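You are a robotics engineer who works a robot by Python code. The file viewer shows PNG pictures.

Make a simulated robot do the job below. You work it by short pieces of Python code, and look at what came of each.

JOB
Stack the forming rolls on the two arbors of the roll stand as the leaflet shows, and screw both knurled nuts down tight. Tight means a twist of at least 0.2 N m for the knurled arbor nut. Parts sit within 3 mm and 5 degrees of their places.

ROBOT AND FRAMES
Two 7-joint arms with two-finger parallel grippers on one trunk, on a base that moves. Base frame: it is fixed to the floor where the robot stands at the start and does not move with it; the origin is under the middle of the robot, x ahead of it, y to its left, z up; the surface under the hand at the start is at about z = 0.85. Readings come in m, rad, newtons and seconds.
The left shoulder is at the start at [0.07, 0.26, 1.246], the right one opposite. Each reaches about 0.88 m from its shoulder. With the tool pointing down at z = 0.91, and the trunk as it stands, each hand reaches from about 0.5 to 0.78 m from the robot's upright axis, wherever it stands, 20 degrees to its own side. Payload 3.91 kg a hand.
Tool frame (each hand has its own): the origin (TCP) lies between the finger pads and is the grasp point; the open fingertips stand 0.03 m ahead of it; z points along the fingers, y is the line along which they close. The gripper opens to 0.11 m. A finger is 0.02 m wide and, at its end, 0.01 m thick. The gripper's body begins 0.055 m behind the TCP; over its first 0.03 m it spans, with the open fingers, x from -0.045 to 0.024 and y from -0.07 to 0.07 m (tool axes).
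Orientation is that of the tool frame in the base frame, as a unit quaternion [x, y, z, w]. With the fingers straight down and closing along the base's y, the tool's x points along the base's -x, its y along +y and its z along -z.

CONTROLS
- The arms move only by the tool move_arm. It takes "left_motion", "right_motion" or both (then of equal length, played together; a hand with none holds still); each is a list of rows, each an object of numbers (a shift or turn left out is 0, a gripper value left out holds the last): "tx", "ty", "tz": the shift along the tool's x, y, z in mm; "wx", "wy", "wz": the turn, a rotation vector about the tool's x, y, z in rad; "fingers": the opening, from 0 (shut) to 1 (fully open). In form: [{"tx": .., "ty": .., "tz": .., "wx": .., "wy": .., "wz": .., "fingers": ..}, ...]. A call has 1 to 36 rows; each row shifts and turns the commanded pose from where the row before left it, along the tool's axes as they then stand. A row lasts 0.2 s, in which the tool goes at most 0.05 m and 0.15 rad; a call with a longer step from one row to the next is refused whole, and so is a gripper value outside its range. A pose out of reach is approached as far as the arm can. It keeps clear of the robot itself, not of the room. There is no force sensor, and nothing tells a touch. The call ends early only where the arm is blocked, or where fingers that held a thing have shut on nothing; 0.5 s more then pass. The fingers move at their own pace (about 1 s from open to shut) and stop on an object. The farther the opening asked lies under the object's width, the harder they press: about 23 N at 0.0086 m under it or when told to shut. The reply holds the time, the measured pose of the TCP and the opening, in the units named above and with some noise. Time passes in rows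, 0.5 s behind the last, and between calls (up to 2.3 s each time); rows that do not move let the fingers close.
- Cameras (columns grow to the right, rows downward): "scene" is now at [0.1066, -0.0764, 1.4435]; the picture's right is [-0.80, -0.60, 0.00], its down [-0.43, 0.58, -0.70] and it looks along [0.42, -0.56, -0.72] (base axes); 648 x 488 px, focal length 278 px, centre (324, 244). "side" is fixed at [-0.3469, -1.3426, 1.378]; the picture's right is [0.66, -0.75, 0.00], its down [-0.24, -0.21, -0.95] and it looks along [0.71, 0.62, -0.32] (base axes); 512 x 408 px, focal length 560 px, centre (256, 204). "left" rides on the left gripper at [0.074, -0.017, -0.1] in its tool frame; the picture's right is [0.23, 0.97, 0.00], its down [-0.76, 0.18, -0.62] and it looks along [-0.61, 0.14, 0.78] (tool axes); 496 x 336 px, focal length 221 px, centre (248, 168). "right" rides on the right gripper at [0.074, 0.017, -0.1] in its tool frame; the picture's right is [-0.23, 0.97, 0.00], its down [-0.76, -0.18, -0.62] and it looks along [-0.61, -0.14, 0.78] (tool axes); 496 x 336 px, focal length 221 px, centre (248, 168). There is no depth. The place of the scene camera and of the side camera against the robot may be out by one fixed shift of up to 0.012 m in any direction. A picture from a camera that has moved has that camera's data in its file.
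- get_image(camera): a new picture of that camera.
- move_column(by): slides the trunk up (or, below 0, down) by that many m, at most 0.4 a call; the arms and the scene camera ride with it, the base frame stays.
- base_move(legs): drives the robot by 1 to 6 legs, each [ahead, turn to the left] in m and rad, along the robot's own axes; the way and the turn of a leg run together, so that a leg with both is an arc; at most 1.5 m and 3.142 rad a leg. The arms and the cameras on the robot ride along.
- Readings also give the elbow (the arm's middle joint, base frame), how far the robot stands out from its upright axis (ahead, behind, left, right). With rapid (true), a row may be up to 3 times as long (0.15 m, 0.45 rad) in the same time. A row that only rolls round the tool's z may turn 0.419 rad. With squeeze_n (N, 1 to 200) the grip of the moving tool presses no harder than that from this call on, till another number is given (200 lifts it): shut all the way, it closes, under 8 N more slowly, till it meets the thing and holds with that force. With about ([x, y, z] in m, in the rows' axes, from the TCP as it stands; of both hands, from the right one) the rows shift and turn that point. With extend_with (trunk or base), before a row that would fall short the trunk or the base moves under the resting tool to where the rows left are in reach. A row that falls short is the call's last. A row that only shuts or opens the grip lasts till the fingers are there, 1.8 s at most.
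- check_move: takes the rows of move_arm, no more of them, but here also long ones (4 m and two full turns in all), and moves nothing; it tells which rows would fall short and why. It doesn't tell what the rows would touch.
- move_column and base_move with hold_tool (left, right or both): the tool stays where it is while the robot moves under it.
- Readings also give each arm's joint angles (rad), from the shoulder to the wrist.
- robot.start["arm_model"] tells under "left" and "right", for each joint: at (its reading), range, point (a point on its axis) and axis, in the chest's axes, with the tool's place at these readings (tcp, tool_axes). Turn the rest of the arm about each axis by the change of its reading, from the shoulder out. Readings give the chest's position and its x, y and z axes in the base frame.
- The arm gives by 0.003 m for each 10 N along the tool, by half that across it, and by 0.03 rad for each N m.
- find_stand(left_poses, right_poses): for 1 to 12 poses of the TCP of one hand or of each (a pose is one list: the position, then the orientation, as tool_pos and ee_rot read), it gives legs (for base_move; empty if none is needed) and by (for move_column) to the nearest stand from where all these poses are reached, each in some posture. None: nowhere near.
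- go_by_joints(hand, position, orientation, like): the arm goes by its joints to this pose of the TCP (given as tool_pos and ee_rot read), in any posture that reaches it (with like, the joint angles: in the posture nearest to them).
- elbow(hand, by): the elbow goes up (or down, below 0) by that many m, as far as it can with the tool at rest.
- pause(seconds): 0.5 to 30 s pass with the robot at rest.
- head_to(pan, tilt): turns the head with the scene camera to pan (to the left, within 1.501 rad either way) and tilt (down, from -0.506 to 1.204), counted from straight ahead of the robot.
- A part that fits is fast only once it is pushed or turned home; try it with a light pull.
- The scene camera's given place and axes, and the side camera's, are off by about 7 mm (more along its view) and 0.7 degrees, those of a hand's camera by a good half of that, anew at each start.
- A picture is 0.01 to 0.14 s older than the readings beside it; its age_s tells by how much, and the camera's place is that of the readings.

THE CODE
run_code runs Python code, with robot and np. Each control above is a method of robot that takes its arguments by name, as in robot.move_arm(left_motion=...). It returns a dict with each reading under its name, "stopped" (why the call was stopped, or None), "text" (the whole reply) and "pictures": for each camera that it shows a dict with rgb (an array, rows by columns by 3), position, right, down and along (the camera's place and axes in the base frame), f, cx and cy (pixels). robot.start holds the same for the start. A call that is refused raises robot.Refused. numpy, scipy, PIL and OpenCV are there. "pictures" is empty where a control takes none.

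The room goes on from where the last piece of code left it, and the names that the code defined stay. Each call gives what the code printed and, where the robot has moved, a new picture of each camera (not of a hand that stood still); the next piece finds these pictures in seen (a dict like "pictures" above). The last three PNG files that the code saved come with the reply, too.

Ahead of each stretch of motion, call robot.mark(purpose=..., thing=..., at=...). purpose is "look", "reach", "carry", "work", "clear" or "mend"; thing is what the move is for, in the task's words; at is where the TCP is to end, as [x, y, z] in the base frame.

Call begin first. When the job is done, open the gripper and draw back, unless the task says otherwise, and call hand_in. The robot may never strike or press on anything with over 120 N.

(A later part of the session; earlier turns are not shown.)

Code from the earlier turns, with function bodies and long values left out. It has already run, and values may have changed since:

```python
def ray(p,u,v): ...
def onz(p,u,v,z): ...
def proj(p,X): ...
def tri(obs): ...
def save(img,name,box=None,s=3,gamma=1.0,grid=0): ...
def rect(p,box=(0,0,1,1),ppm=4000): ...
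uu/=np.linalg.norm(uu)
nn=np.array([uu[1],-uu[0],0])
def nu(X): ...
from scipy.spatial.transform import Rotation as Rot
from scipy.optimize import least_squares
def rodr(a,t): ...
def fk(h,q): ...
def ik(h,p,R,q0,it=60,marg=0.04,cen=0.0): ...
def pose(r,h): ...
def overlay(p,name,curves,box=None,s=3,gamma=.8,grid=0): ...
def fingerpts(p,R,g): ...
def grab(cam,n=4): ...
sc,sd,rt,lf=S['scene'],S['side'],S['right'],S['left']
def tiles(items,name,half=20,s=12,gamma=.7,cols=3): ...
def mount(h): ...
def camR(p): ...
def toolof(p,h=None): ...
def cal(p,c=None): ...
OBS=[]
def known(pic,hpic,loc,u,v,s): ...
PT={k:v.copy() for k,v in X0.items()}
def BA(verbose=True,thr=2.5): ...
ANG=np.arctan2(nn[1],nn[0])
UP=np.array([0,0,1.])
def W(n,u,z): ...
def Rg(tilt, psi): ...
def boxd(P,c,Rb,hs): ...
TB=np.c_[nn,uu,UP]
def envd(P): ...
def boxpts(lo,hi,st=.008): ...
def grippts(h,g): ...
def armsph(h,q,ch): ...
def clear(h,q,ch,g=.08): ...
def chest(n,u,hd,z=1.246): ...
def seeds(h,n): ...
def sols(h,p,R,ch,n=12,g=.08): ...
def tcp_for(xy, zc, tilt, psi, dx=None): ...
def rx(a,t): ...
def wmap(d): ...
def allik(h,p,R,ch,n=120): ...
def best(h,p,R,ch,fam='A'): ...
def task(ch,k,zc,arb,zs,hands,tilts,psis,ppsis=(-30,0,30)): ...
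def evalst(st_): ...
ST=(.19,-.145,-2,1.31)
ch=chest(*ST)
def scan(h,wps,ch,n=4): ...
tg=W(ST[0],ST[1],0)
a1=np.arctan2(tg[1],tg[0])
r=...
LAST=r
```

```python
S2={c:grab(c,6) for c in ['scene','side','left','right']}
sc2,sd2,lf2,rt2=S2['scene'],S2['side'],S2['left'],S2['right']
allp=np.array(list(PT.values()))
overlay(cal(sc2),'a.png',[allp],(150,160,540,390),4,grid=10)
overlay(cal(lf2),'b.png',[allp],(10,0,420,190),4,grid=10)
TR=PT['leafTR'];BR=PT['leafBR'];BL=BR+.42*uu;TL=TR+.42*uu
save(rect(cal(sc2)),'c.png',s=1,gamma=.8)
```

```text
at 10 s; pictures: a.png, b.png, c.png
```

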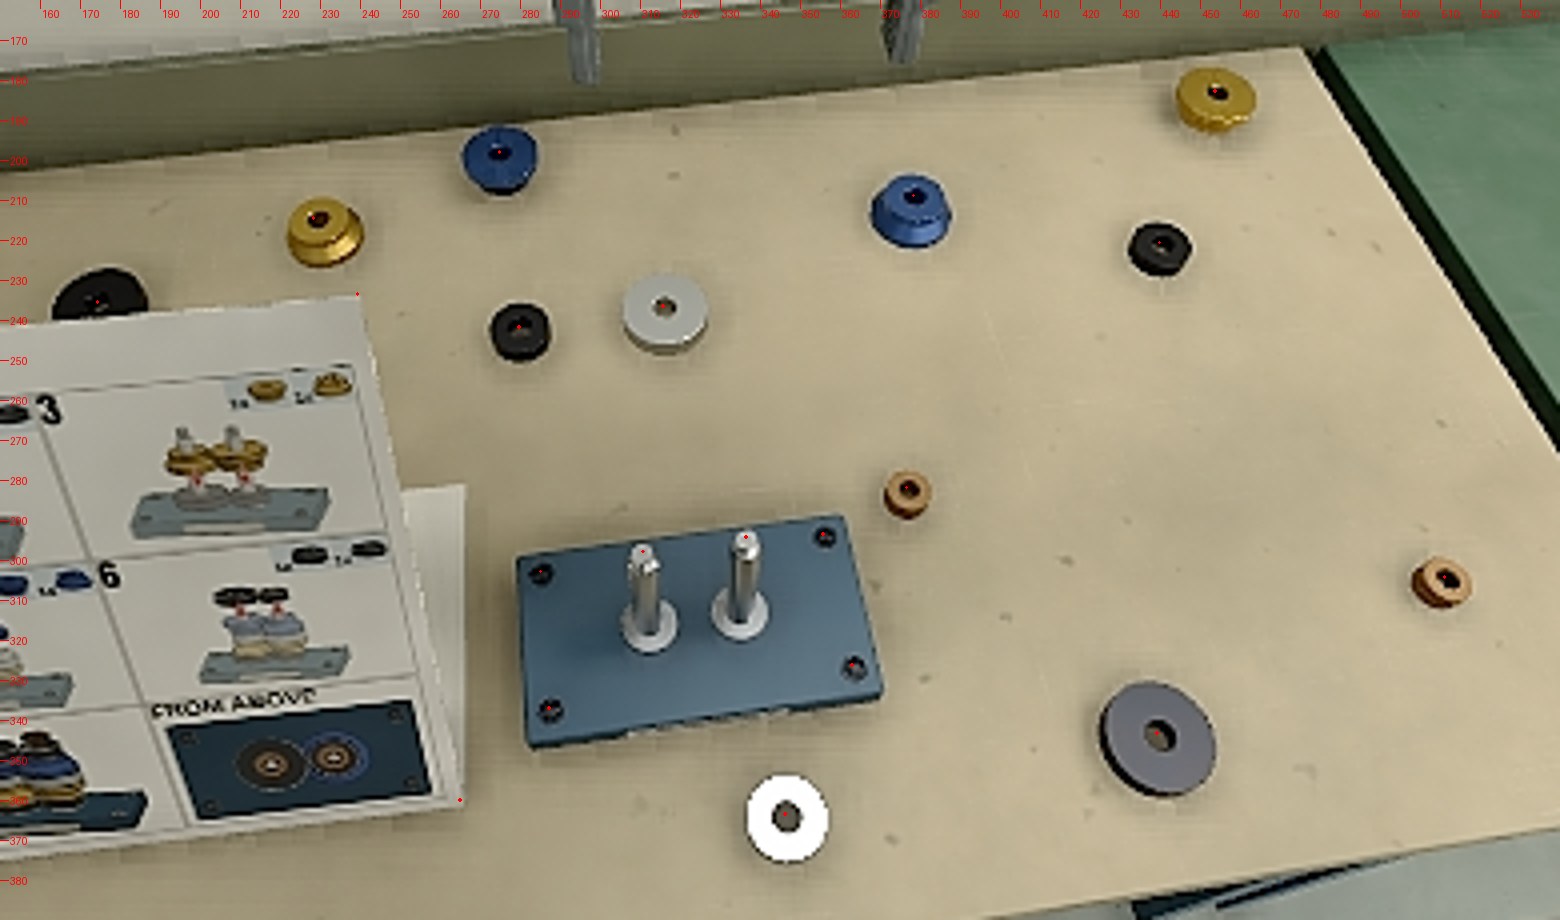

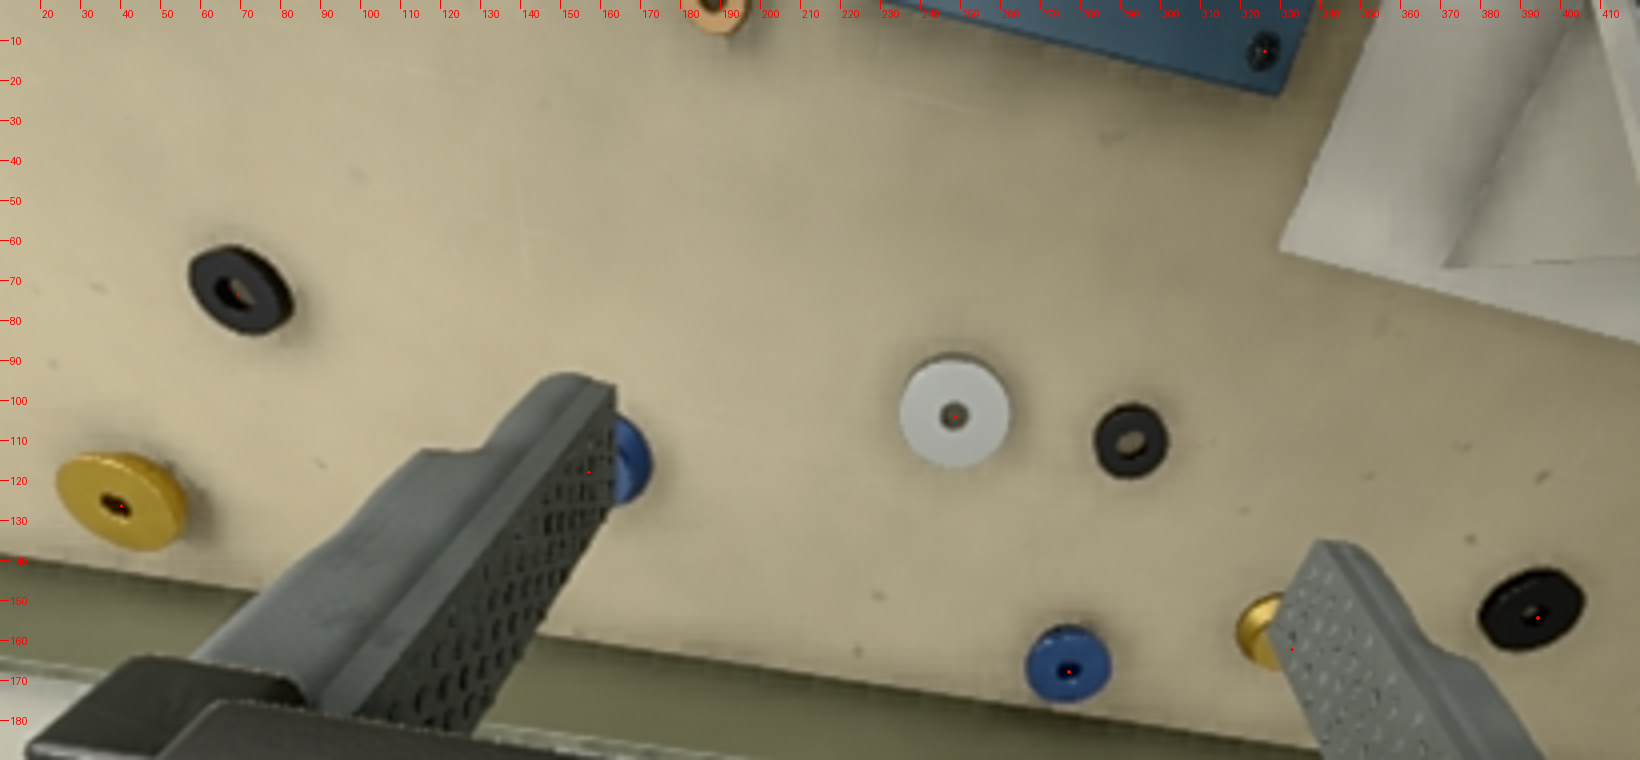

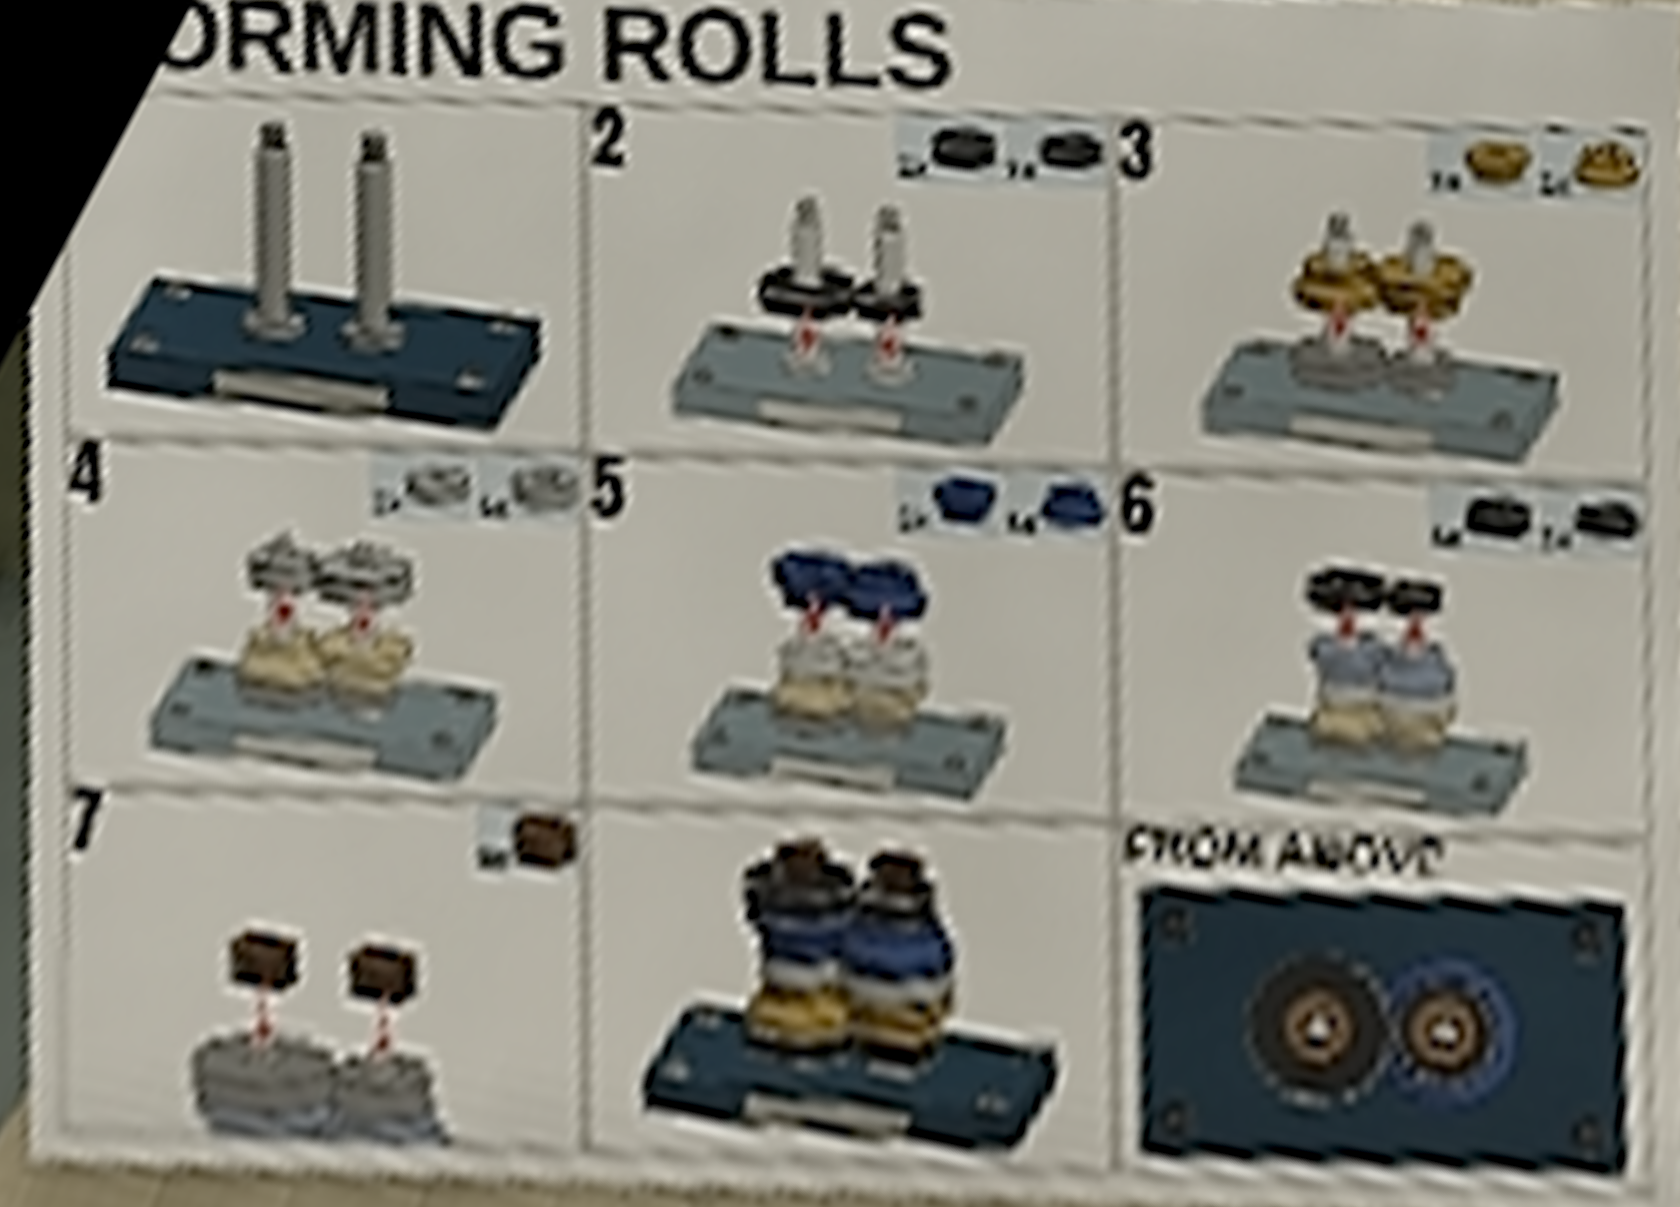

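```python
for k,(x,y) in dict(goldV=(1218,92.5),blueV=(499.5,153),goldA=(318,219.5),blueA=(914.5,196.5),blkS2=(1162,245),blkS1=(520,328.5),silL=(665.5,307.5),nut1=(909,489),nut2=(1447.5,579),blkL1=(1160.5,736),silS=(787,817),arbL=(642.5,552),arbR=(746.5,538),scr4=(541,574),scr3=(825,537),scr2=(855,667.5),scr1=(551,710.5),leafTR=(359,296)).items():
    OBS.append((sc2,k,150+x/4,160+y/4,.4))
for k,(x,y) in dict(goldV=(115,505),blueV=(1068.5,671.5),blkS2=(234,294),blkS1=(1132,444),silL=(955,416),scr4=(1264,51),blkL2=(1535,612.5)).items():
    OBS.append((lf2,k,10+x/4,y/4,.5))
for k,(x,y) in dict(goldV=(279.5,161),blkS2=(305.7,111.7),blueA=(374,117),silL=(466,70.5),nut1=(415,7.5)).items():
    OBS.append((rt2,k,x,y,1.))
BA()
# wall: top line of the dado in two views
def wall_line():
    o=[]
    for p,u,v in [(sc2,160,177),(sc2,280,165.3),(sd,395,220),(sd,440,244),(sc,190,186),(sc,300,153.5),(lf2,12,166.5)]:
        O,d=ray(cal(p),u,v);a=np.array([O@nn,O[2]]);dd=np.array([d@nn,d[2]]);dd/=np.linalg.norm(dd);nrm=np.array([-dd[1],dd[0]]);o.append((nrm,nrm@a))
    A=np.array([x[0] for x in o]);b=np.array([x[1] for x in o]);s=np.linalg.lstsq(A,b,rcond=None)[0];print('wall',s,A@s-b)
wall_line()
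print('table back',nu(onz(cal(sc2),300,189.3,.85)),'front',nu(onz(cal(sc2),400,389.5,.85)))
print('leaf BL',nu(tri([(cal(sc),16,451.8),(cal(sd),82.8,186.3),(cal(sc2),61,386)])[0]),'TL',nu(onz(cal(sd),123,100.7,1.1133)),nu(onz(cal(sc2),0,252,1.1133)))
```

```text
rms 0.597058231464522
scene [-7.   6.4  2.6 -2.5  6.4 -0.6] [1.5 1.1 0.7 1.7 2.3 1.3]
side [ 4.1 -0.6 -0.5 -2.4 -1.1  1.3] [2.1 1.9 2.7 1.5 1.6 1.6]
left [-3.1  2.4  8.2 -1.4  0.7 -3.2] [0.4 0.5 0.5 2.3 1.8 1.4]
right [ 6.2 -1.3 -1.7 -5.5  0.7 -0.2] [0.4 0.4 0.5 2.  1.9 1.6]
arbL [ 0.4431 -0.3414  0.9766] [ 0.536  -0.1601  0.9766] [0.7 0.7 0.8]
arbR [ 0.425  -0.3897  0.9766] [ 0.5364 -0.2117  0.9766] [0.6 0.6 0.8]
blkL1 [ 0.2557 -0.5586  0.8631] [ 0.4388 -0.43    0.8631] [0.9 1.  0.9]
blkL2 [ 0.8288 -0.1174  0.8631] [0.8159 0.1871 0.8631] [2.1 1.9 0.9]
blkS1 [ 0.6719 -0.3616  0.863 ] [ 0.7569 -0.097   0.863 ] [1.1 0.8 1. ]
blkS2 [ 0.5163 -0.7956  0.863 ] [ 0.7669 -0.5579  0.863 ] [1.1 1.1 1. ]
blueA [ 0.6316 -0.6584  0.8742] [ 0.8255 -0.3885  0.8742] [1.2 1.1 1.1]
blueV [ 0.8164 -0.4112  0.8742] [ 0.9095 -0.0916  0.8742] [1.4 0.9 1.2]
goldA [ 0.8211 -0.2719  0.873 ] [0.864  0.0401 0.873 ] [1.7 1.2 1.2]
goldV [ 0.6057 -0.9298  0.873 ] [ 0.8985 -0.6512  0.873 ] [1.3 1.4 1.2]
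leafBR [ 0.4122 -0.2093  0.8517] [ 0.4598 -0.0478  0.8517] [1.  0.9 1.2]
leafTR [ 0.5491 -0.2678  1.113 ] [ 0.6086 -0.0534  1.113 ] [0.9 0.7 0.9]
nut1 [ 0.4441 -0.5231  0.865 ] [ 0.602  -0.3294  0.865 ] [0.9 0.8 0.9]
nut2 [ 0.2416 -0.7686  0.865 ] [ 0.5008 -0.6312  0.865 ] [1.1 1.2 0.9]
scr1 [ 0.4275 -0.2717  0.8707] [ 0.4964 -0.1006  0.8707] [0.8 0.7 1.2]
scr2 [ 0.3666 -0.4301  0.8712] [ 0.4963 -0.2703  0.8712] [0.8 0.8 1.1]
scr3 [ 0.4413 -0.4585  0.8706] [ 0.5762 -0.2701  0.8706] [0.8 0.8 1.1]
scr4 [ 0.5023 -0.3002  0.8695] [ 0.5764 -0.1004  0.8695] [0.8 0.6 1.2]
silL [ 0.6385 -0.455   0.8651] [ 0.7591 -0.1962  0.8651] [1.  0.8 0.9]
silS [ 0.3192 -0.3572  0.8652] [ 0.426  -0.2192  0.8652] [0.8 0.8 0.9]
tFL [0.4828 0.2272 0.8481] [0.3694 0.385  0.8481] [1.7 3.2 3.3]
wall [0.97960046 0.93282308] [-0.00049882 -0.00287744 -0.00384795  0.00207847  0.00096763  0.00218203  0.00200261]
table back [ 0.9606 -0.1699  0.85  ] front [ 0.3651 -0.3206  0.85  ]
leaf BL [0.4685 0.3663 0.855 ] TL [0.6161 0.3606 1.1133] [0.6242 0.3226 1.1133]
at 10 s; pictures: none, as the robot has not moved
```

```python
uL=Rot.from_euler('z',-1.6,degrees=True).apply(uu);nL=np.cross(uL,UP)
lb,lt=PT['leafBR']+.208*uL,PT['leafTR']+.21*uL;ld=lt-lb;ld-=uL*(ld@uL);ld/=np.linalg.norm(ld)
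def envd(P):
    return dict(leaf=np.minimum.reduce([boxd(P,(lb+lt)/2,np.c_[ld,uL,np.cross(ld,uL)],[.152,.212,.002]),boxd(P,W(.6,.162,.91),TB,[.045,.17,.06]),boxd(P,W(.56,.162,.851),TB,[.092,.222,.002])]),wall=.975-P@nn)
def chnow(): return np.array(LAST['chest position']),np.array(LAST['chest axes']).T
def now(h):
    p=dict(robot.get_image(camera=h)['pictures'][h]);return toolof(p,h)
def tp(R,near=0):
    psi=np.degrees(np.arctan2(R[1,0],R[0,0])-ANG);psi=near+(psi-near+180)%360-180
    return np.degrees(np.arcsin(R[2,0])),psi
PSI={'left':180.,'right':-180.};CMD={};GAP={'left':.11,'right':.11}
def wp(xy,zc,tilt,psi,dx=None,v=.22,g=None,w=.68):
    return dict(p=tcp_for(xy,zc,tilt,psi,dx)[0],t=tilt,s=psi,v=v,g=g,w=w)
def plan(h,wps,start=None,sm=.45):
    p0,R0=start or now(h);t0,s0=tp(R0,PSI[h]);dR=Rot.from_matrix(R0@Rg(t0,s0).T).as_rotvec()
    K=[np.r_[p0,t0,s0,GAP[h],dR]];T=[0]
    for w in wps:
        k=np.r_[w['p'],w['t'],w['s'],K[-1][5] if w['g'] is None else w['g'],w.get('dR',np.zeros(3))];d=k-K[-1]
        T.append(T[-1]+max(np.linalg.norm(d[:3])/w['v'],np.radians(np.hypot(d[3],d[4]))/w['w'],w.get('T',.02)));K.append(k)
    K=np.array(K);n=int(np.ceil((T[-1]+sm)/.2));ts=np.arange(1,n+1)*(T[-1]+sm)/n
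    rows=[];poses=[];p,R=p0,R0
    for t in ts:
        k=np.array([np.interp(t-np.linspace(0,sm,15),T,K[:,j]).mean() for j in range(9)])
        Rn=Rot.from_rotvec(k[6:]).as_matrix()@Rg(k[3],k[4]);d=R.T@(k[:3]-p)*1000;w=Rot.from_matrix(R.T@Rn).as_rotvec()
        row=dict(tx=d[0],ty=d[1],tz=d[2],wx=w[0],wy=w[1],wz=w[2])
        if np.ptp(K[:,5])>1e-6: row['fingers']=min(1,max(0,k[5]/.11))
        rows.append({a:float(b) for a,b in row.items()});p,R=k[:3],Rn;poses.append((p,R,k[5]))
    return dict(h=h,rows=rows,poses=poses)
def sim(pl,verbose=False,chk=True):
    h=pl['h'];q=np.array(LAST[h+'_joint angles']);ch=chnow();mn={}
    for p,R,g in pl['poses']:
        q,e=ik(h,ch[1].T@(p-ch[0]),ch[1].T@R,q,marg=.02);d=clear(h,q,ch,round(max(g,.06),2));d['err']=-e
        if verbose: print(nu(p),np.round(q,2),{k:round(float(v),3) for k,v in d.items()})
        for k in d: mn[k]=round(float(min(mn.get(k,9),d[k])),3)
    print('sim',len(pl['rows']),'rows',mn,np.round(q,2))
    if chk and len(pl['rows'])<=36:
        c=robot.check_move(**{h+'_motion':pl['rows']});print(c['text']);return c
def report(h):
    p,R=now(h);t,s=tp(R,PSI[h]);PSI[h]=s;q=np.array(LAST[h+'_joint angles'])
    print(h,'t',LAST['time_s'],'stopped',LAST['stopped'],'tcp',nu(p),'tilt,psi',round(t,2),round(s,2),'gap',LAST[h+'_finger_gap'],'chest z',LAST['chest position'][2])
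    if h in CMD: print('  err mm(n,u,z)',np.round(TB.T@(p-CMD[h][0])*1000,2),'mrad',np.round(TB.T@Rot.from_matrix(R@CMD[h][1].T).as_rotvec()*1000,1))
    print('  q',q,{k:round(float(v),3) for k,v in clear(h,q,chnow(),round(LAST[h+'_finger_gap'],2)).items()})
def run(*pls,**kw):
    global LAST
    n=max(len(p['rows']) for p in pls)
    A={p['h']+'_motion':p['rows']+[dict(tx=0.)]*(n-len(p['rows'])) for p in pls}
    for i in range(0,n,36):
        LAST=robot.move_arm(**{k:v[i:i+36] for k,v in A.items()},**kw)
        if LAST['stopped']: print(LAST['text']);break
    for p in pls:
        h=p['h'];CMD[h]=p['poses'][-1][:2];GAP[h]=p['poses'][-1][2]
        for _,R,_ in p['poses']: PSI[h]=tp(R,PSI[h])[1]
        report(h)
    return LAST['stopped']
for h in('left','right'): print(h,now(h)[0],LAST[h+'_tool_pos'],tp(now(h)[1],PSI[h]))
for ps in(180,-180):
    PSI['left']=ps
    pl=plan('left',[wp(W(.80,.15,0),1.06,20,-25,.009,g=.085),wp(PT['blkL2'],.895,24,0,.009,v=.18)])
    sim(pl,ps<0)
```

```text
left [ 0.52167968 -0.43243686  1.22540219] [0.5219, -0.4337, 1.2251] (np.float64(0.07277178429246095), np.float64(177.84203559624893))
right [ 0.29002415 -0.82240487  1.29485504] [0.2895, -0.8209, 1.2948] (np.float64(-0.02825095004181834), np.float64(-182.24085569808028))
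sim 34 rows {'leaf': 0.065, 'wall': 0.069, 'table': 0.203, 'chest': 0.145, 'err': -0.622} [ 1.66 -0.02 -2.55  0.73  1.45  1.99 -2.98]
left hand would fall short: row 5, 6, 7, 8, 9, 10, 11, 12, 13, 14, 15, 16, 17, 18, 19, 20, 21, 22, 23, 24, 25, 26, 27, 28, 29 (row 5: joint 7 at its end (1 is at the shoulder); short by 0.016 m and 0.14 rad; another posture of the arm reaches the last pose; with extend_with the robot looks for a place from which the rows are in reach)
[ 0.6436 -0.2128  1.2239] [ 2.31 -0.15 -2.    1.63 -0.96  0.7  -2.85] {'leaf': 0.124, 'wall': 0.278, 'table': 0.275, 'chest': 0.166, 'err': -0.0}
[ 0.6482 -0.2014  1.2198] [ 2.29 -0.12 -2.01  1.64 -0.97  0.69 -2.79] {'leaf': 0.113, 'wall': 0.272, 'table': 0.275, 'chest': 0.169, 'err': -0.0}
[ 0.6551 -0.1841  1.2136] [ 2.27 -0.07 -2.01  1.66 -0.99  0.68 -2.69] {'leaf': 0.099, 'wall': 0.26, 'table': 0.275, 'chest': 0.173, 'err': -0.0}
[ 0.6623 -0.1664  1.2072] [ 2.24 -0.02 -2.01  1.68 -1.01  0.66 -2.6 ] {'leaf': 0.085, 'wall': 0.246, 'table': 0.275, 'chest': 0.178, 'err': -0.0}
[ 0.6694 -0.1486  1.2008] [ 2.21  0.03 -2.01  1.7  -1.02  0.64 -2.5 ] {'leaf': 0.072, 'wall': 0.232, 'table': 0.275, 'chest': 0.183, 'err': -0.0}
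[ 0.6766 -0.1308  1.1943] [ 2.19  0.08 -2.02  1.71 -1.03  0.62 -2.41] {'leaf': 0.065, 'wall': 0.22, 'table': 0.275, 'chest': 0.189, 'err': -0.0}
[ 0.6837 -0.113   1.1879] [ 2.16  0.13 -2.02  1.73 -1.04  0.59 -2.32] {'leaf': 0.055, 'wall': 0.21, 'table': 0.275, 'chest': 0.195, 'err': -0.0}
[ 0.6908 -0.0952  1.1815] [ 2.14  0.19 -2.02  1.74 -1.04  0.57 -2.23] {'leaf': 0.048, 'wall': 0.201, 'table': 0.275, 'chest': 0.201, 'err': -0.0}
[ 0.698  -0.0775  1.1751] [ 2.12  0.24 -2.02  1.76 -1.05  0.54 -2.13] {'leaf': 0.044, 'wall': 0.195, 'table': 0.275, 'chest': 0.208, 'err': -0.0}
[ 0.7051 -0.0597  1.1687] [ 2.1   0.3  -2.02  1.77 -1.05  0.51 -2.05] {'leaf': 0.043, 'wall': 0.19, 'table': 0.275, 'chest': 0.215, 'err': -0.0}
[ 0.7123 -0.0419  1.1623] [ 2.08  0.36 -2.02  1.78 -1.05  0.48 -1.96] {'leaf': 0.044, 'wall': 0.186, 'table': 0.275, 'chest': 0.222, 'err': -0.0}
[ 0.7194 -0.0241  1.1559] [ 2.06  0.41 -2.02  1.79 -1.05  0.45 -1.87] {'leaf': 0.048, 'wall': 0.185, 'table': 0.269, 'chest': 0.229, 'err': -0.0}
[ 0.7266 -0.0064  1.1495] [ 2.05  0.46 -2.03  1.8  -1.04  0.41 -1.78] {'leaf': 0.054, 'wall': 0.182, 'table': 0.262, 'chest': 0.235, 'err': -0.0}
[0.7337 0.0114 1.1431] [ 2.03  0.51 -2.03  1.8  -1.04  0.37 -1.69] {'leaf': 0.065, 'wall': 0.181, 'table': 0.255, 'chest': 0.242, 'err': -0.0}
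[0.7408 0.0292 1.1367] [ 2.02  0.56 -2.03  1.81 -1.03  0.33 -1.61] {'leaf': 0.069, 'wall': 0.173, 'table': 0.248, 'chest': 0.248, 'err': -0.0}
[0.748  0.047  1.1303] [ 2.    0.61 -2.03  1.81 -1.03  0.29 -1.52] {'leaf': 0.075, 'wall': 0.16, 'table': 0.241, 'chest': 0.254, 'err': -0.0}
[0.7551 0.0648 1.1238] [ 1.99  0.65 -2.03  1.81 -1.02  0.24 -1.44] {'leaf': 0.079, 'wall': 0.147, 'table': 0.234, 'chest': 0.259, 'err': -0.0}
[0.7623 0.0825 1.1174] [ 1.97  0.69 -2.04  1.81 -1.02  0.2  -1.35] {'leaf': 0.078, 'wall': 0.136, 'table': 0.227, 'chest': 0.264, 'err': -0.0}
[0.7694 0.1003 1.111 ] [ 1.96  0.73 -2.04  1.81 -1.01  0.15 -1.27] {'leaf': 0.079, 'wall': 0.127, 'table': 0.22, 'chest': 0.269, 'err': -0.0}
[0.7766 0.1181 1.1046] [ 1.95  0.76 -2.04  1.8  -1.01  0.1  -1.18] {'leaf': 0.082, 'wall': 0.12, 'table': 0.213, 'chest': 0.273, 'err': -0.0}
[0.7837 0.1358 1.098 ] [ 1.93  0.79 -2.05  1.8  -1.01  0.05 -1.09] {'leaf': 0.087, 'wall': 0.114, 'table': 0.206, 'chest': 0.277, 'err': -0.0}
[0.7895 0.1504 1.0836] [ 1.9   0.81 -2.05  1.79 -0.99 -0.01 -1.01] {'leaf': 0.09, 'wall': 0.111, 'table': 0.191, 'chest': 0.28, 'err': -0.0}
[0.7936 0.1607 1.0579] [ 1.85  0.82 -2.06  1.78 -0.96 -0.09 -0.94] {'leaf': 0.086, 'wall': 0.111, 'table': 0.164, 'chest': 0.282, 'err': -0.0}
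[0.7963 0.1677 1.024 ] [ 1.77  0.81 -2.08  1.76 -0.91 -0.17 -0.88] {'leaf': 0.085, 'wall': 0.113, 'table': 0.13, 'chest': 0.284, 'err': -0.0}
[0.7989 0.1745 0.9897] [ 1.7   0.81 -2.09  1.72 -0.85 -0.24 -0.83] {'leaf': 0.069, 'wall': 0.114, 'table': 0.095, 'chest': 0.284, 'err': -0.0}
[0.8015 0.1812 0.9565] [ 1.62  0.79 -2.1   1.68 -0.8  -0.31 -0.78] {'leaf': 0.058, 'wall': 0.113, 'table': 0.061, 'chest': 0.283, 'err': -0.0}
[0.8032 0.1855 0.9346] [ 1.57  0.78 -2.1   1.64 -0.77 -0.35 -0.75] {'leaf': 0.057, 'wall': 0.113, 'table': 0.038, 'chest': 0.282, 'err': -0.0}
[0.8038 0.1871 0.9265] [ 1.56  0.77 -2.1   1.63 -0.75 -0.36 -0.74] {'leaf': 0.057, 'wall': 0.113, 'table': 0.03, 'chest': 0.281, 'err': -0.0}
sim 28 rows {'leaf': 0.043, 'wall': 0.111, 'table': 0.03, 'chest': 0.166, 'err': -0.0} [ 1.56  0.77 -2.1   1.63 -0.75 -0.36 -0.74]
every row is in reach
at 10 s; pictures: scene, side
```

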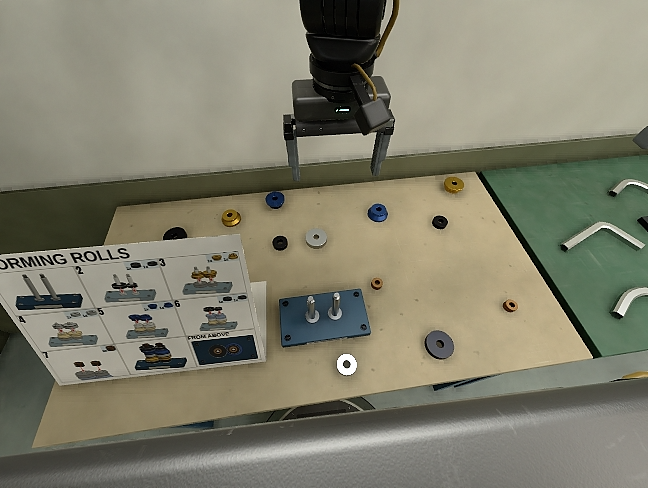

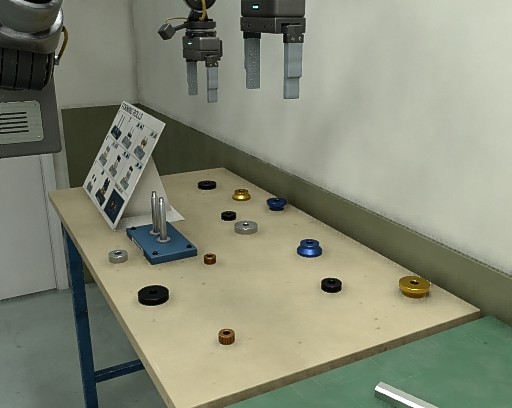

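```python
PSI['left']=-180
pl=plan('left',[wp(W(.81,.15,0),1.08,20,-20,.009,g=.085),wp(PT['blkL2'],.93,24,0,.009,v=.18)])
sim(pl,chk=False)
robot.mark(purpose='reach',thing='large black forming roll',at=list(tcp_for(PT['blkL2'],.852,24,0,.009)[0]))
run(pl)
print(LAST['pictures'].keys())
```

```text
sim 28 rows {'leaf': 0.051, 'wall': 0.104, 'table': 0.065, 'chest': 0.166, 'err': -0.0} [ 1.63  0.79 -2.09  1.68 -0.83 -0.34 -0.7 ]
left t 15.6 stopped None tcp [0.8039 0.1856 0.9622] tilt,psi 23.98 0.02 gap 0.0854 chest z 1.3141
  err mm(n,u,z) [ 0.09 -1.5   0.68] mrad [-0.2  0.3  0.3]
  q [ 1.635  0.787 -2.093  1.682 -0.829 -0.333 -0.698] {'leaf': 0.06, 'wall': 0.112, 'table': 0.065, 'chest': 0.283}
dict_keys([])
at 16 s; pictures: scene, left, side
```

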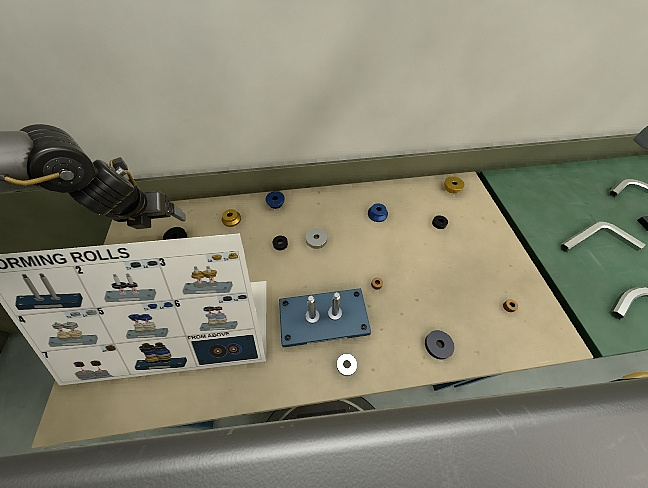

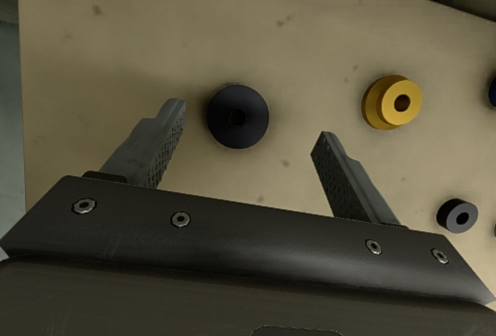

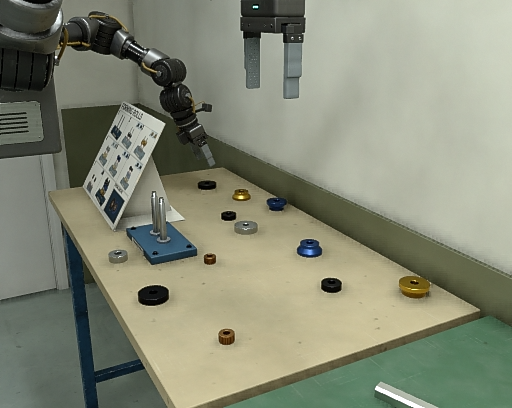

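```python
from scipy.ndimage import map_coordinates, gaussian_filter1d
LOG=[]
def fkw(h,r=None):
    r=r or LAST;p,R,_,_=fk(h,np.array(r[h+'_joint angles']));return CH[0]+CH[1]@p,CH[1]@R
CH=(np.array([.1256,-.2053,1.315]),Rot.from_euler('z',-np.arctan2(.3937,.9192)).as_matrix())
def logp(h):
    p,R=now(h);pf,Rf=fkw(h);pr,Rr=pose(LAST,h);LOG.append((h,p,R,pf,Rf,pr,CMD.get(h),LAST['chest position'],LAST[h+'_joint angles']))
    print('  cam-fk',np.round(TB.T@(p-pf)*1e3,1),'read-fk',np.round(TB.T@(pr-pf)*1e3,1),'cmd-fk',np.round(TB.T@(CMD[h][0]-pf)*1e3,1) if h in CMD else '','rot cam-fk',np.round(Rot.from_matrix(R@Rf.T).as_rotvec()*1e3,1),'chest',LAST['chest position'])
logp('left');logp('right');print(seen['left']['position'],robot.get_image(camera='left')['pictures']['left']['position'],seen['scene']['position'],sc2['position'],now('right')[0])
def circ(c,r,n=48,ax=None):
    a=np.linspace(0,2*np.pi,n,endpoint=False);P=np.c_[np.cos(a),np.sin(a),0*a]@TB.T*r
    return np.asarray(c)+P
def edgepts(p,c,r,w=4,n=72,sign=0,arc=None,thr=3):
    P=circ(c,r,n);uv=proj(p,P);t=np.roll(uv,-1,0)-np.roll(uv,1,0);N=np.c_[t[:,1],-t[:,0]];N/=np.linalg.norm(N,axis=1)[:,None]
    if ((uv-uv.mean(0))*N).sum()<0:N=-N
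    s=np.arange(-w,w+.01,.1);out=[]
    for i in range(n):
        if arc is not None and not any((i*360/n-a)%360<=(b-a)%360 for a,b in arc): continue
        L=uv[i]+s[:,None]*N[i]
        if L.min()<1 or L[:,0].max()>p['rgb'].shape[1]-1: continue
        I=np.stack([map_coordinates(p['rgb'][...,k],[L[:,1]-.5,L[:,0]-.5],order=1) for k in range(3)],1)
        G=gaussian_filter1d(I,6,axis=0,order=1,mode='nearest')*10
        g=np.linalg.norm(G,axis=1) if sign==0 else sign*G.sum(1)/1.7
        j=np.argmax(g)
        if 3<j<len(s)-4 and g[j]>thr: out.append(L[j])
    return np.array(out)
def fitc(p,c,r,w=4,fixr=False,**kw):
    c=np.array(c,float)
    for ww in (w,min(w,2.2)):
        E=edgepts(p,c,r,ww,**kw);X=np.array([onz(p,u,v,c[2]) for u,v in E])[:,:2]
        f=lambda x:(np.linalg.norm(X-x[:2],axis=1)-(r if fixr else x[2]))*1000
        s=least_squares(f,[c[0],c[1],r],loss='cauchy',f_scale=.3,x_scale=.001);c[:2]=s.x[:2];r=r if fixr else s.x[2]
    print('  fit',nu(c),'d %.2f'%(r*2000),'n',len(E),'inl',int((np.abs(s.fun)<.4).sum()),'px',np.round(proj(p,c),2))
    return c,r,E
L1=grab('left',6);p=cal(L1)
c,r_,E=fitc(p,PT['blkL2'],.029,6,sign=1)
c2,r2,E2=fitc(p,PT['goldA'],.008,4,sign=1)
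c3,r3,E3=fitc(p,c2,.0205,2.5,sign=-1)
overlay(p,'a.png',[E,E2,E3],(150,60,440,190),5,gamma=.5,grid=10)
save(L1,'b.png',(350,60,496,245),6,gamma=.6,grid=10)
```

```text
cam-fk [-0.5 -1.1 -0.1] read-fk [ 0.6 -0.5  0.9] cmd-fk [-0.6  0.4 -0.8] rot cam-fk [-0.6 -1.7  2.3] chest [0.1258, -0.205, 1.3141]
  cam-fk [ 0.7 -1.8 -1.2] read-fk [-0.3 -0.7 -1.1] cmd-fk  rot cam-fk [-1.   0.3 -1.4] chest [0.1258, -0.205, 1.3141]
[ 0.8484 -0.1081  1.0836] [ 0.8484 -0.1081  1.0836] [ 0.2433 -0.2645  1.4965] [ 0.2433 -0.2649  1.4973] [ 0.29013895 -0.82204253  1.29508112]
  fit [0.819  0.1921 0.8631] d 59.10 n 72 inl 72 px [238.27 118.15]
  fit [0.8649 0.0438 0.873 ] d 16.05 n 72 inl 72 px [402.1  103.27]
  fit [0.8649 0.044  0.873 ] d 40.44 n 54 inl 52 px [401.86 103.22]
at 16 s; pictures: a.png, b.png
```

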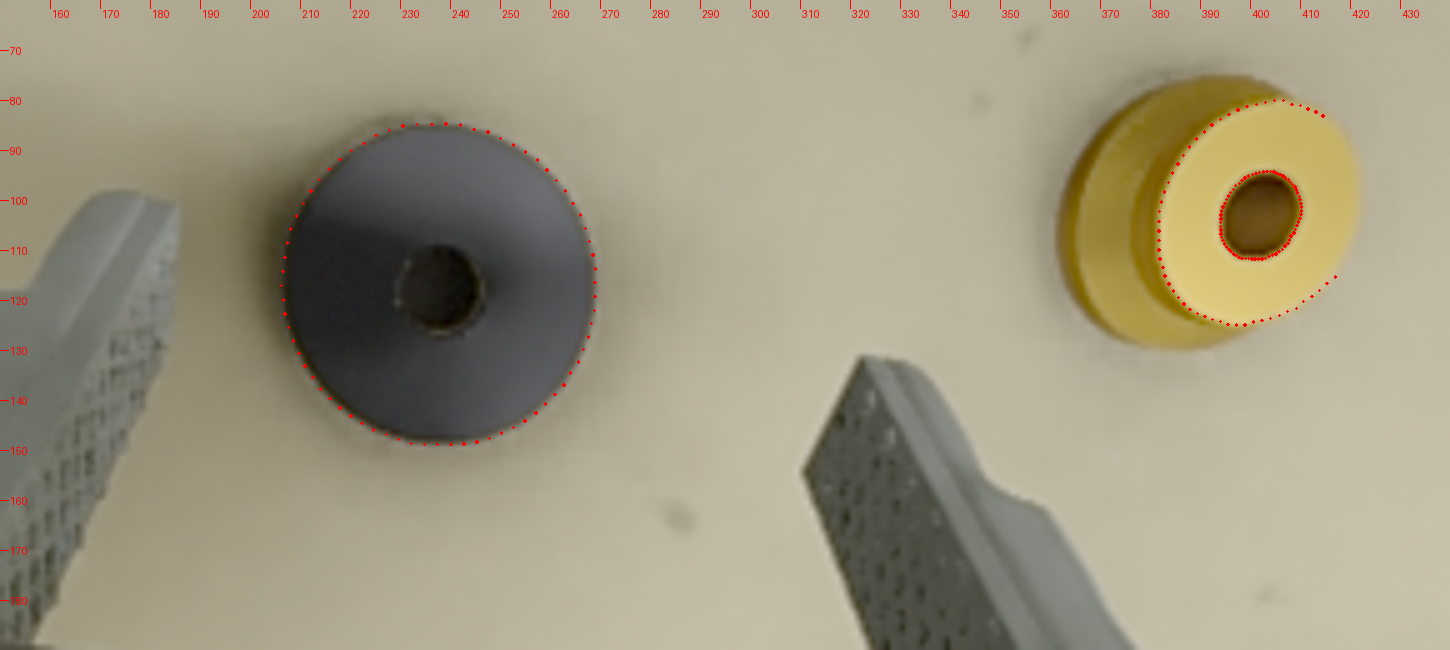

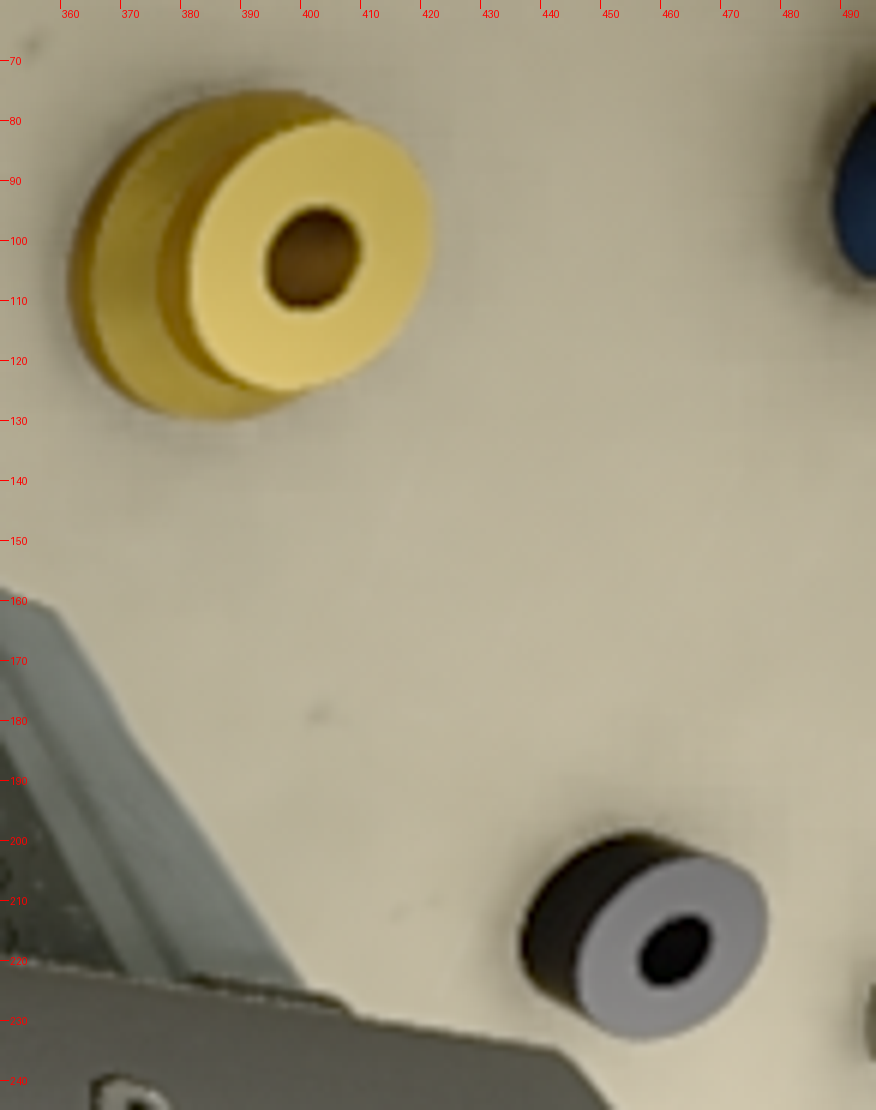

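```python
pt,Rt=toolof(L1)
for loc in [(.01,-.0427,.03),(-.01,-.0427,.03),(.01,.0427,.03),(-.01,.0427,.03)]: print(loc,np.round(proj(p,pt+Rt@np.array(loc)),1))
c4,r4,E4=fitc(p,PT['blkS1'],.008,4,sign=1)
c5,r5,E5=fitc(p,c4,.0205,2.5)
g=c2.copy()
def at(c,z): return np.array([c[0],c[1],z])
overlay(p,'a.png',[circ(at(g,.850),.0275),(circ(at(g,.856),.0275),(0,0,255)),circ(at(g,.866),.0202),circ(at(c4,.85),.0203)],(350,60,496,245),7,gamma=.6,grid=10)
tiles([(L1,182,112),(L1,318,142)],'b.png',cols=2)
```

```text
(0.01, -0.0427, 0.03) [186.  100.2]
(-0.01, -0.0427, 0.03) [184.2 129.8]
(0.01, 0.0427, 0.03) [321.6 130.1]
(-0.01, 0.0427, 0.03) [309.1 155. ]
  fit [ 0.76   -0.0926  0.863 ] d 15.98 n 72 inl 72 px [462.56 218.59]
  fit [ 0.76   -0.0922  0.863 ] d 40.33 n 72 inl 63 px [462.29 218.5 ]
at 16 s; pictures: a.png, b.png
```

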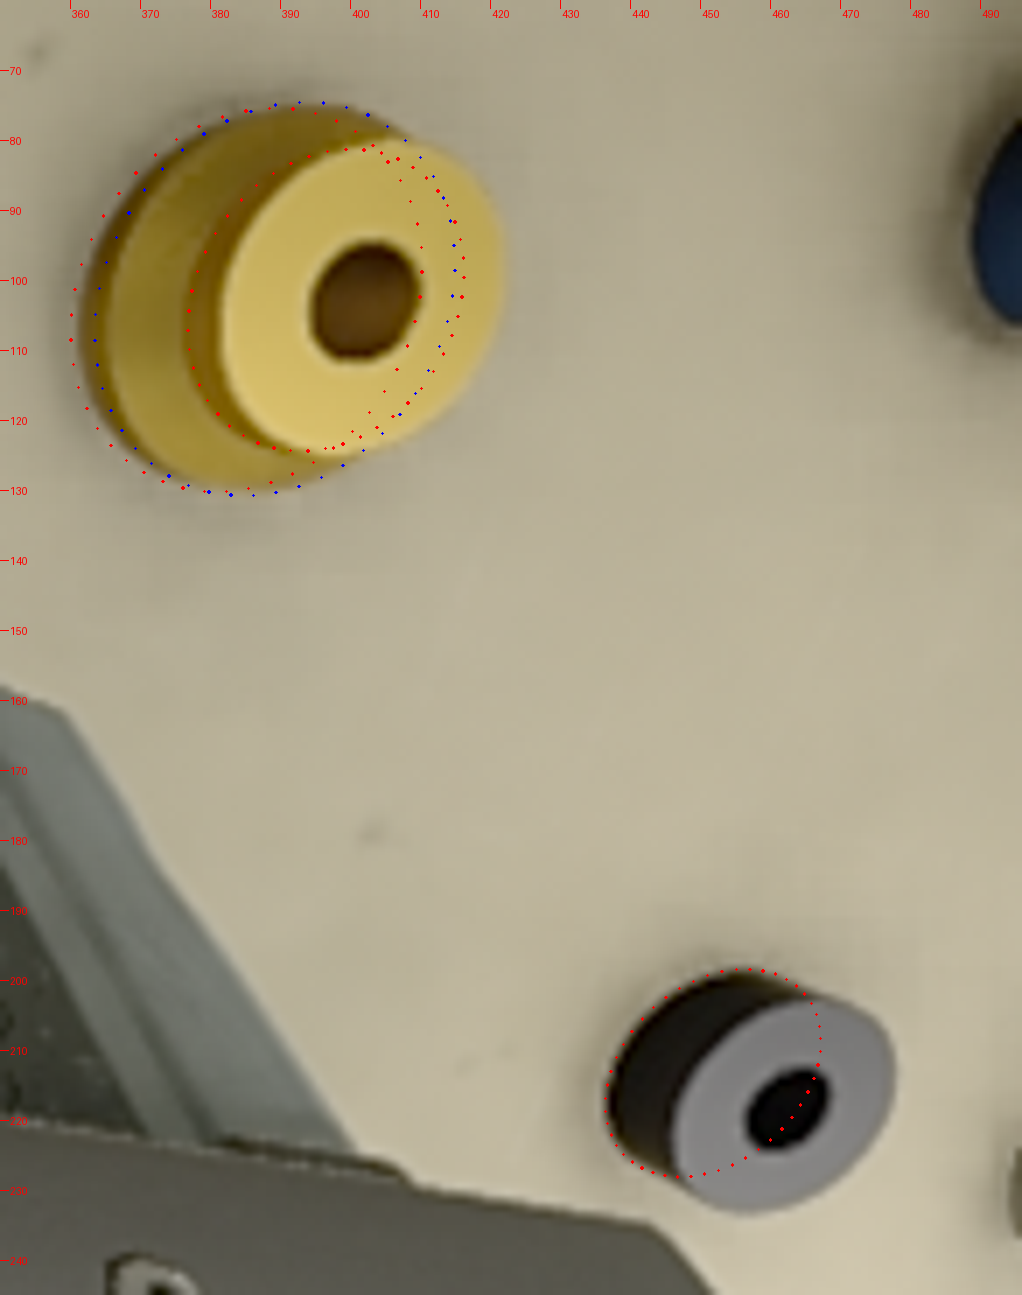

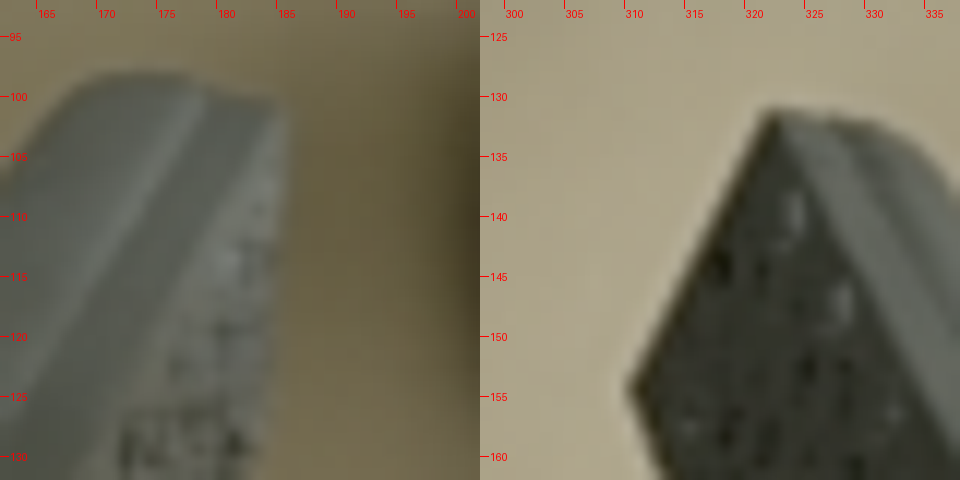

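```python
def addgrip(pl,g):
    pl['rows'].append(dict(fingers=g/.11));p,R,_=pl['poses'][-1];pl['poses'].append((p,R,g));return pl
pl=addgrip(plan('left',[wp(c,.875,24,0,.009,v=.15,g=.075),wp(c,.852,24,0,.009,v=.06)]),0)
sim(pl,chk=False)
run(pl);logp('left')
L2=grab('left',6);p=cal(L2)
cg,rg_,E=fitc(p,c,.0295,5,sign=1)
overlay(p,'a.png',[E],(170,50,330,190),6,gamma=.5,grid=10)
save(grab('side',4),'b.png',(180,150,240,200),14,gamma=.7,grid=10)
```

```text
sim 8 rows {'leaf': 0.032, 'wall': 0.11, 'table': -0.013, 'chest': 0.277, 'err': -0.0} [ 1.47  0.74 -2.12  1.53 -0.65 -0.36 -0.8 ]
left t 18.0 stopped None tcp [0.8076 0.1891 0.8905] tilt,psi 24.93 0.15 gap 0.0 chest z 1.3152
  err mm(n,u,z) [ 0.66 -3.02  7.03] mrad [-10.3 -16.3  -2.1]
  q [ 1.466  0.756 -2.098  1.545 -0.651 -0.367 -0.81 ] {'leaf': 0.034, 'wall': 0.111, 'table': -0.006, 'chest': 0.278}
  cam-fk [-1.9 -1.7  0.3] read-fk [-2.7 -1.   1.2] cmd-fk [-2.6  1.3 -6.7] rot cam-fk [ 1.2 -0.3 -0.5] chest [0.1241, -0.2046, 1.3152]
  fit [0.8189 0.1907 0.8631] d 58.43 n 13 inl 8 px [249.53 131.4 ]
at 18 s; pictures: scene, left, side, a.png, b.png
```

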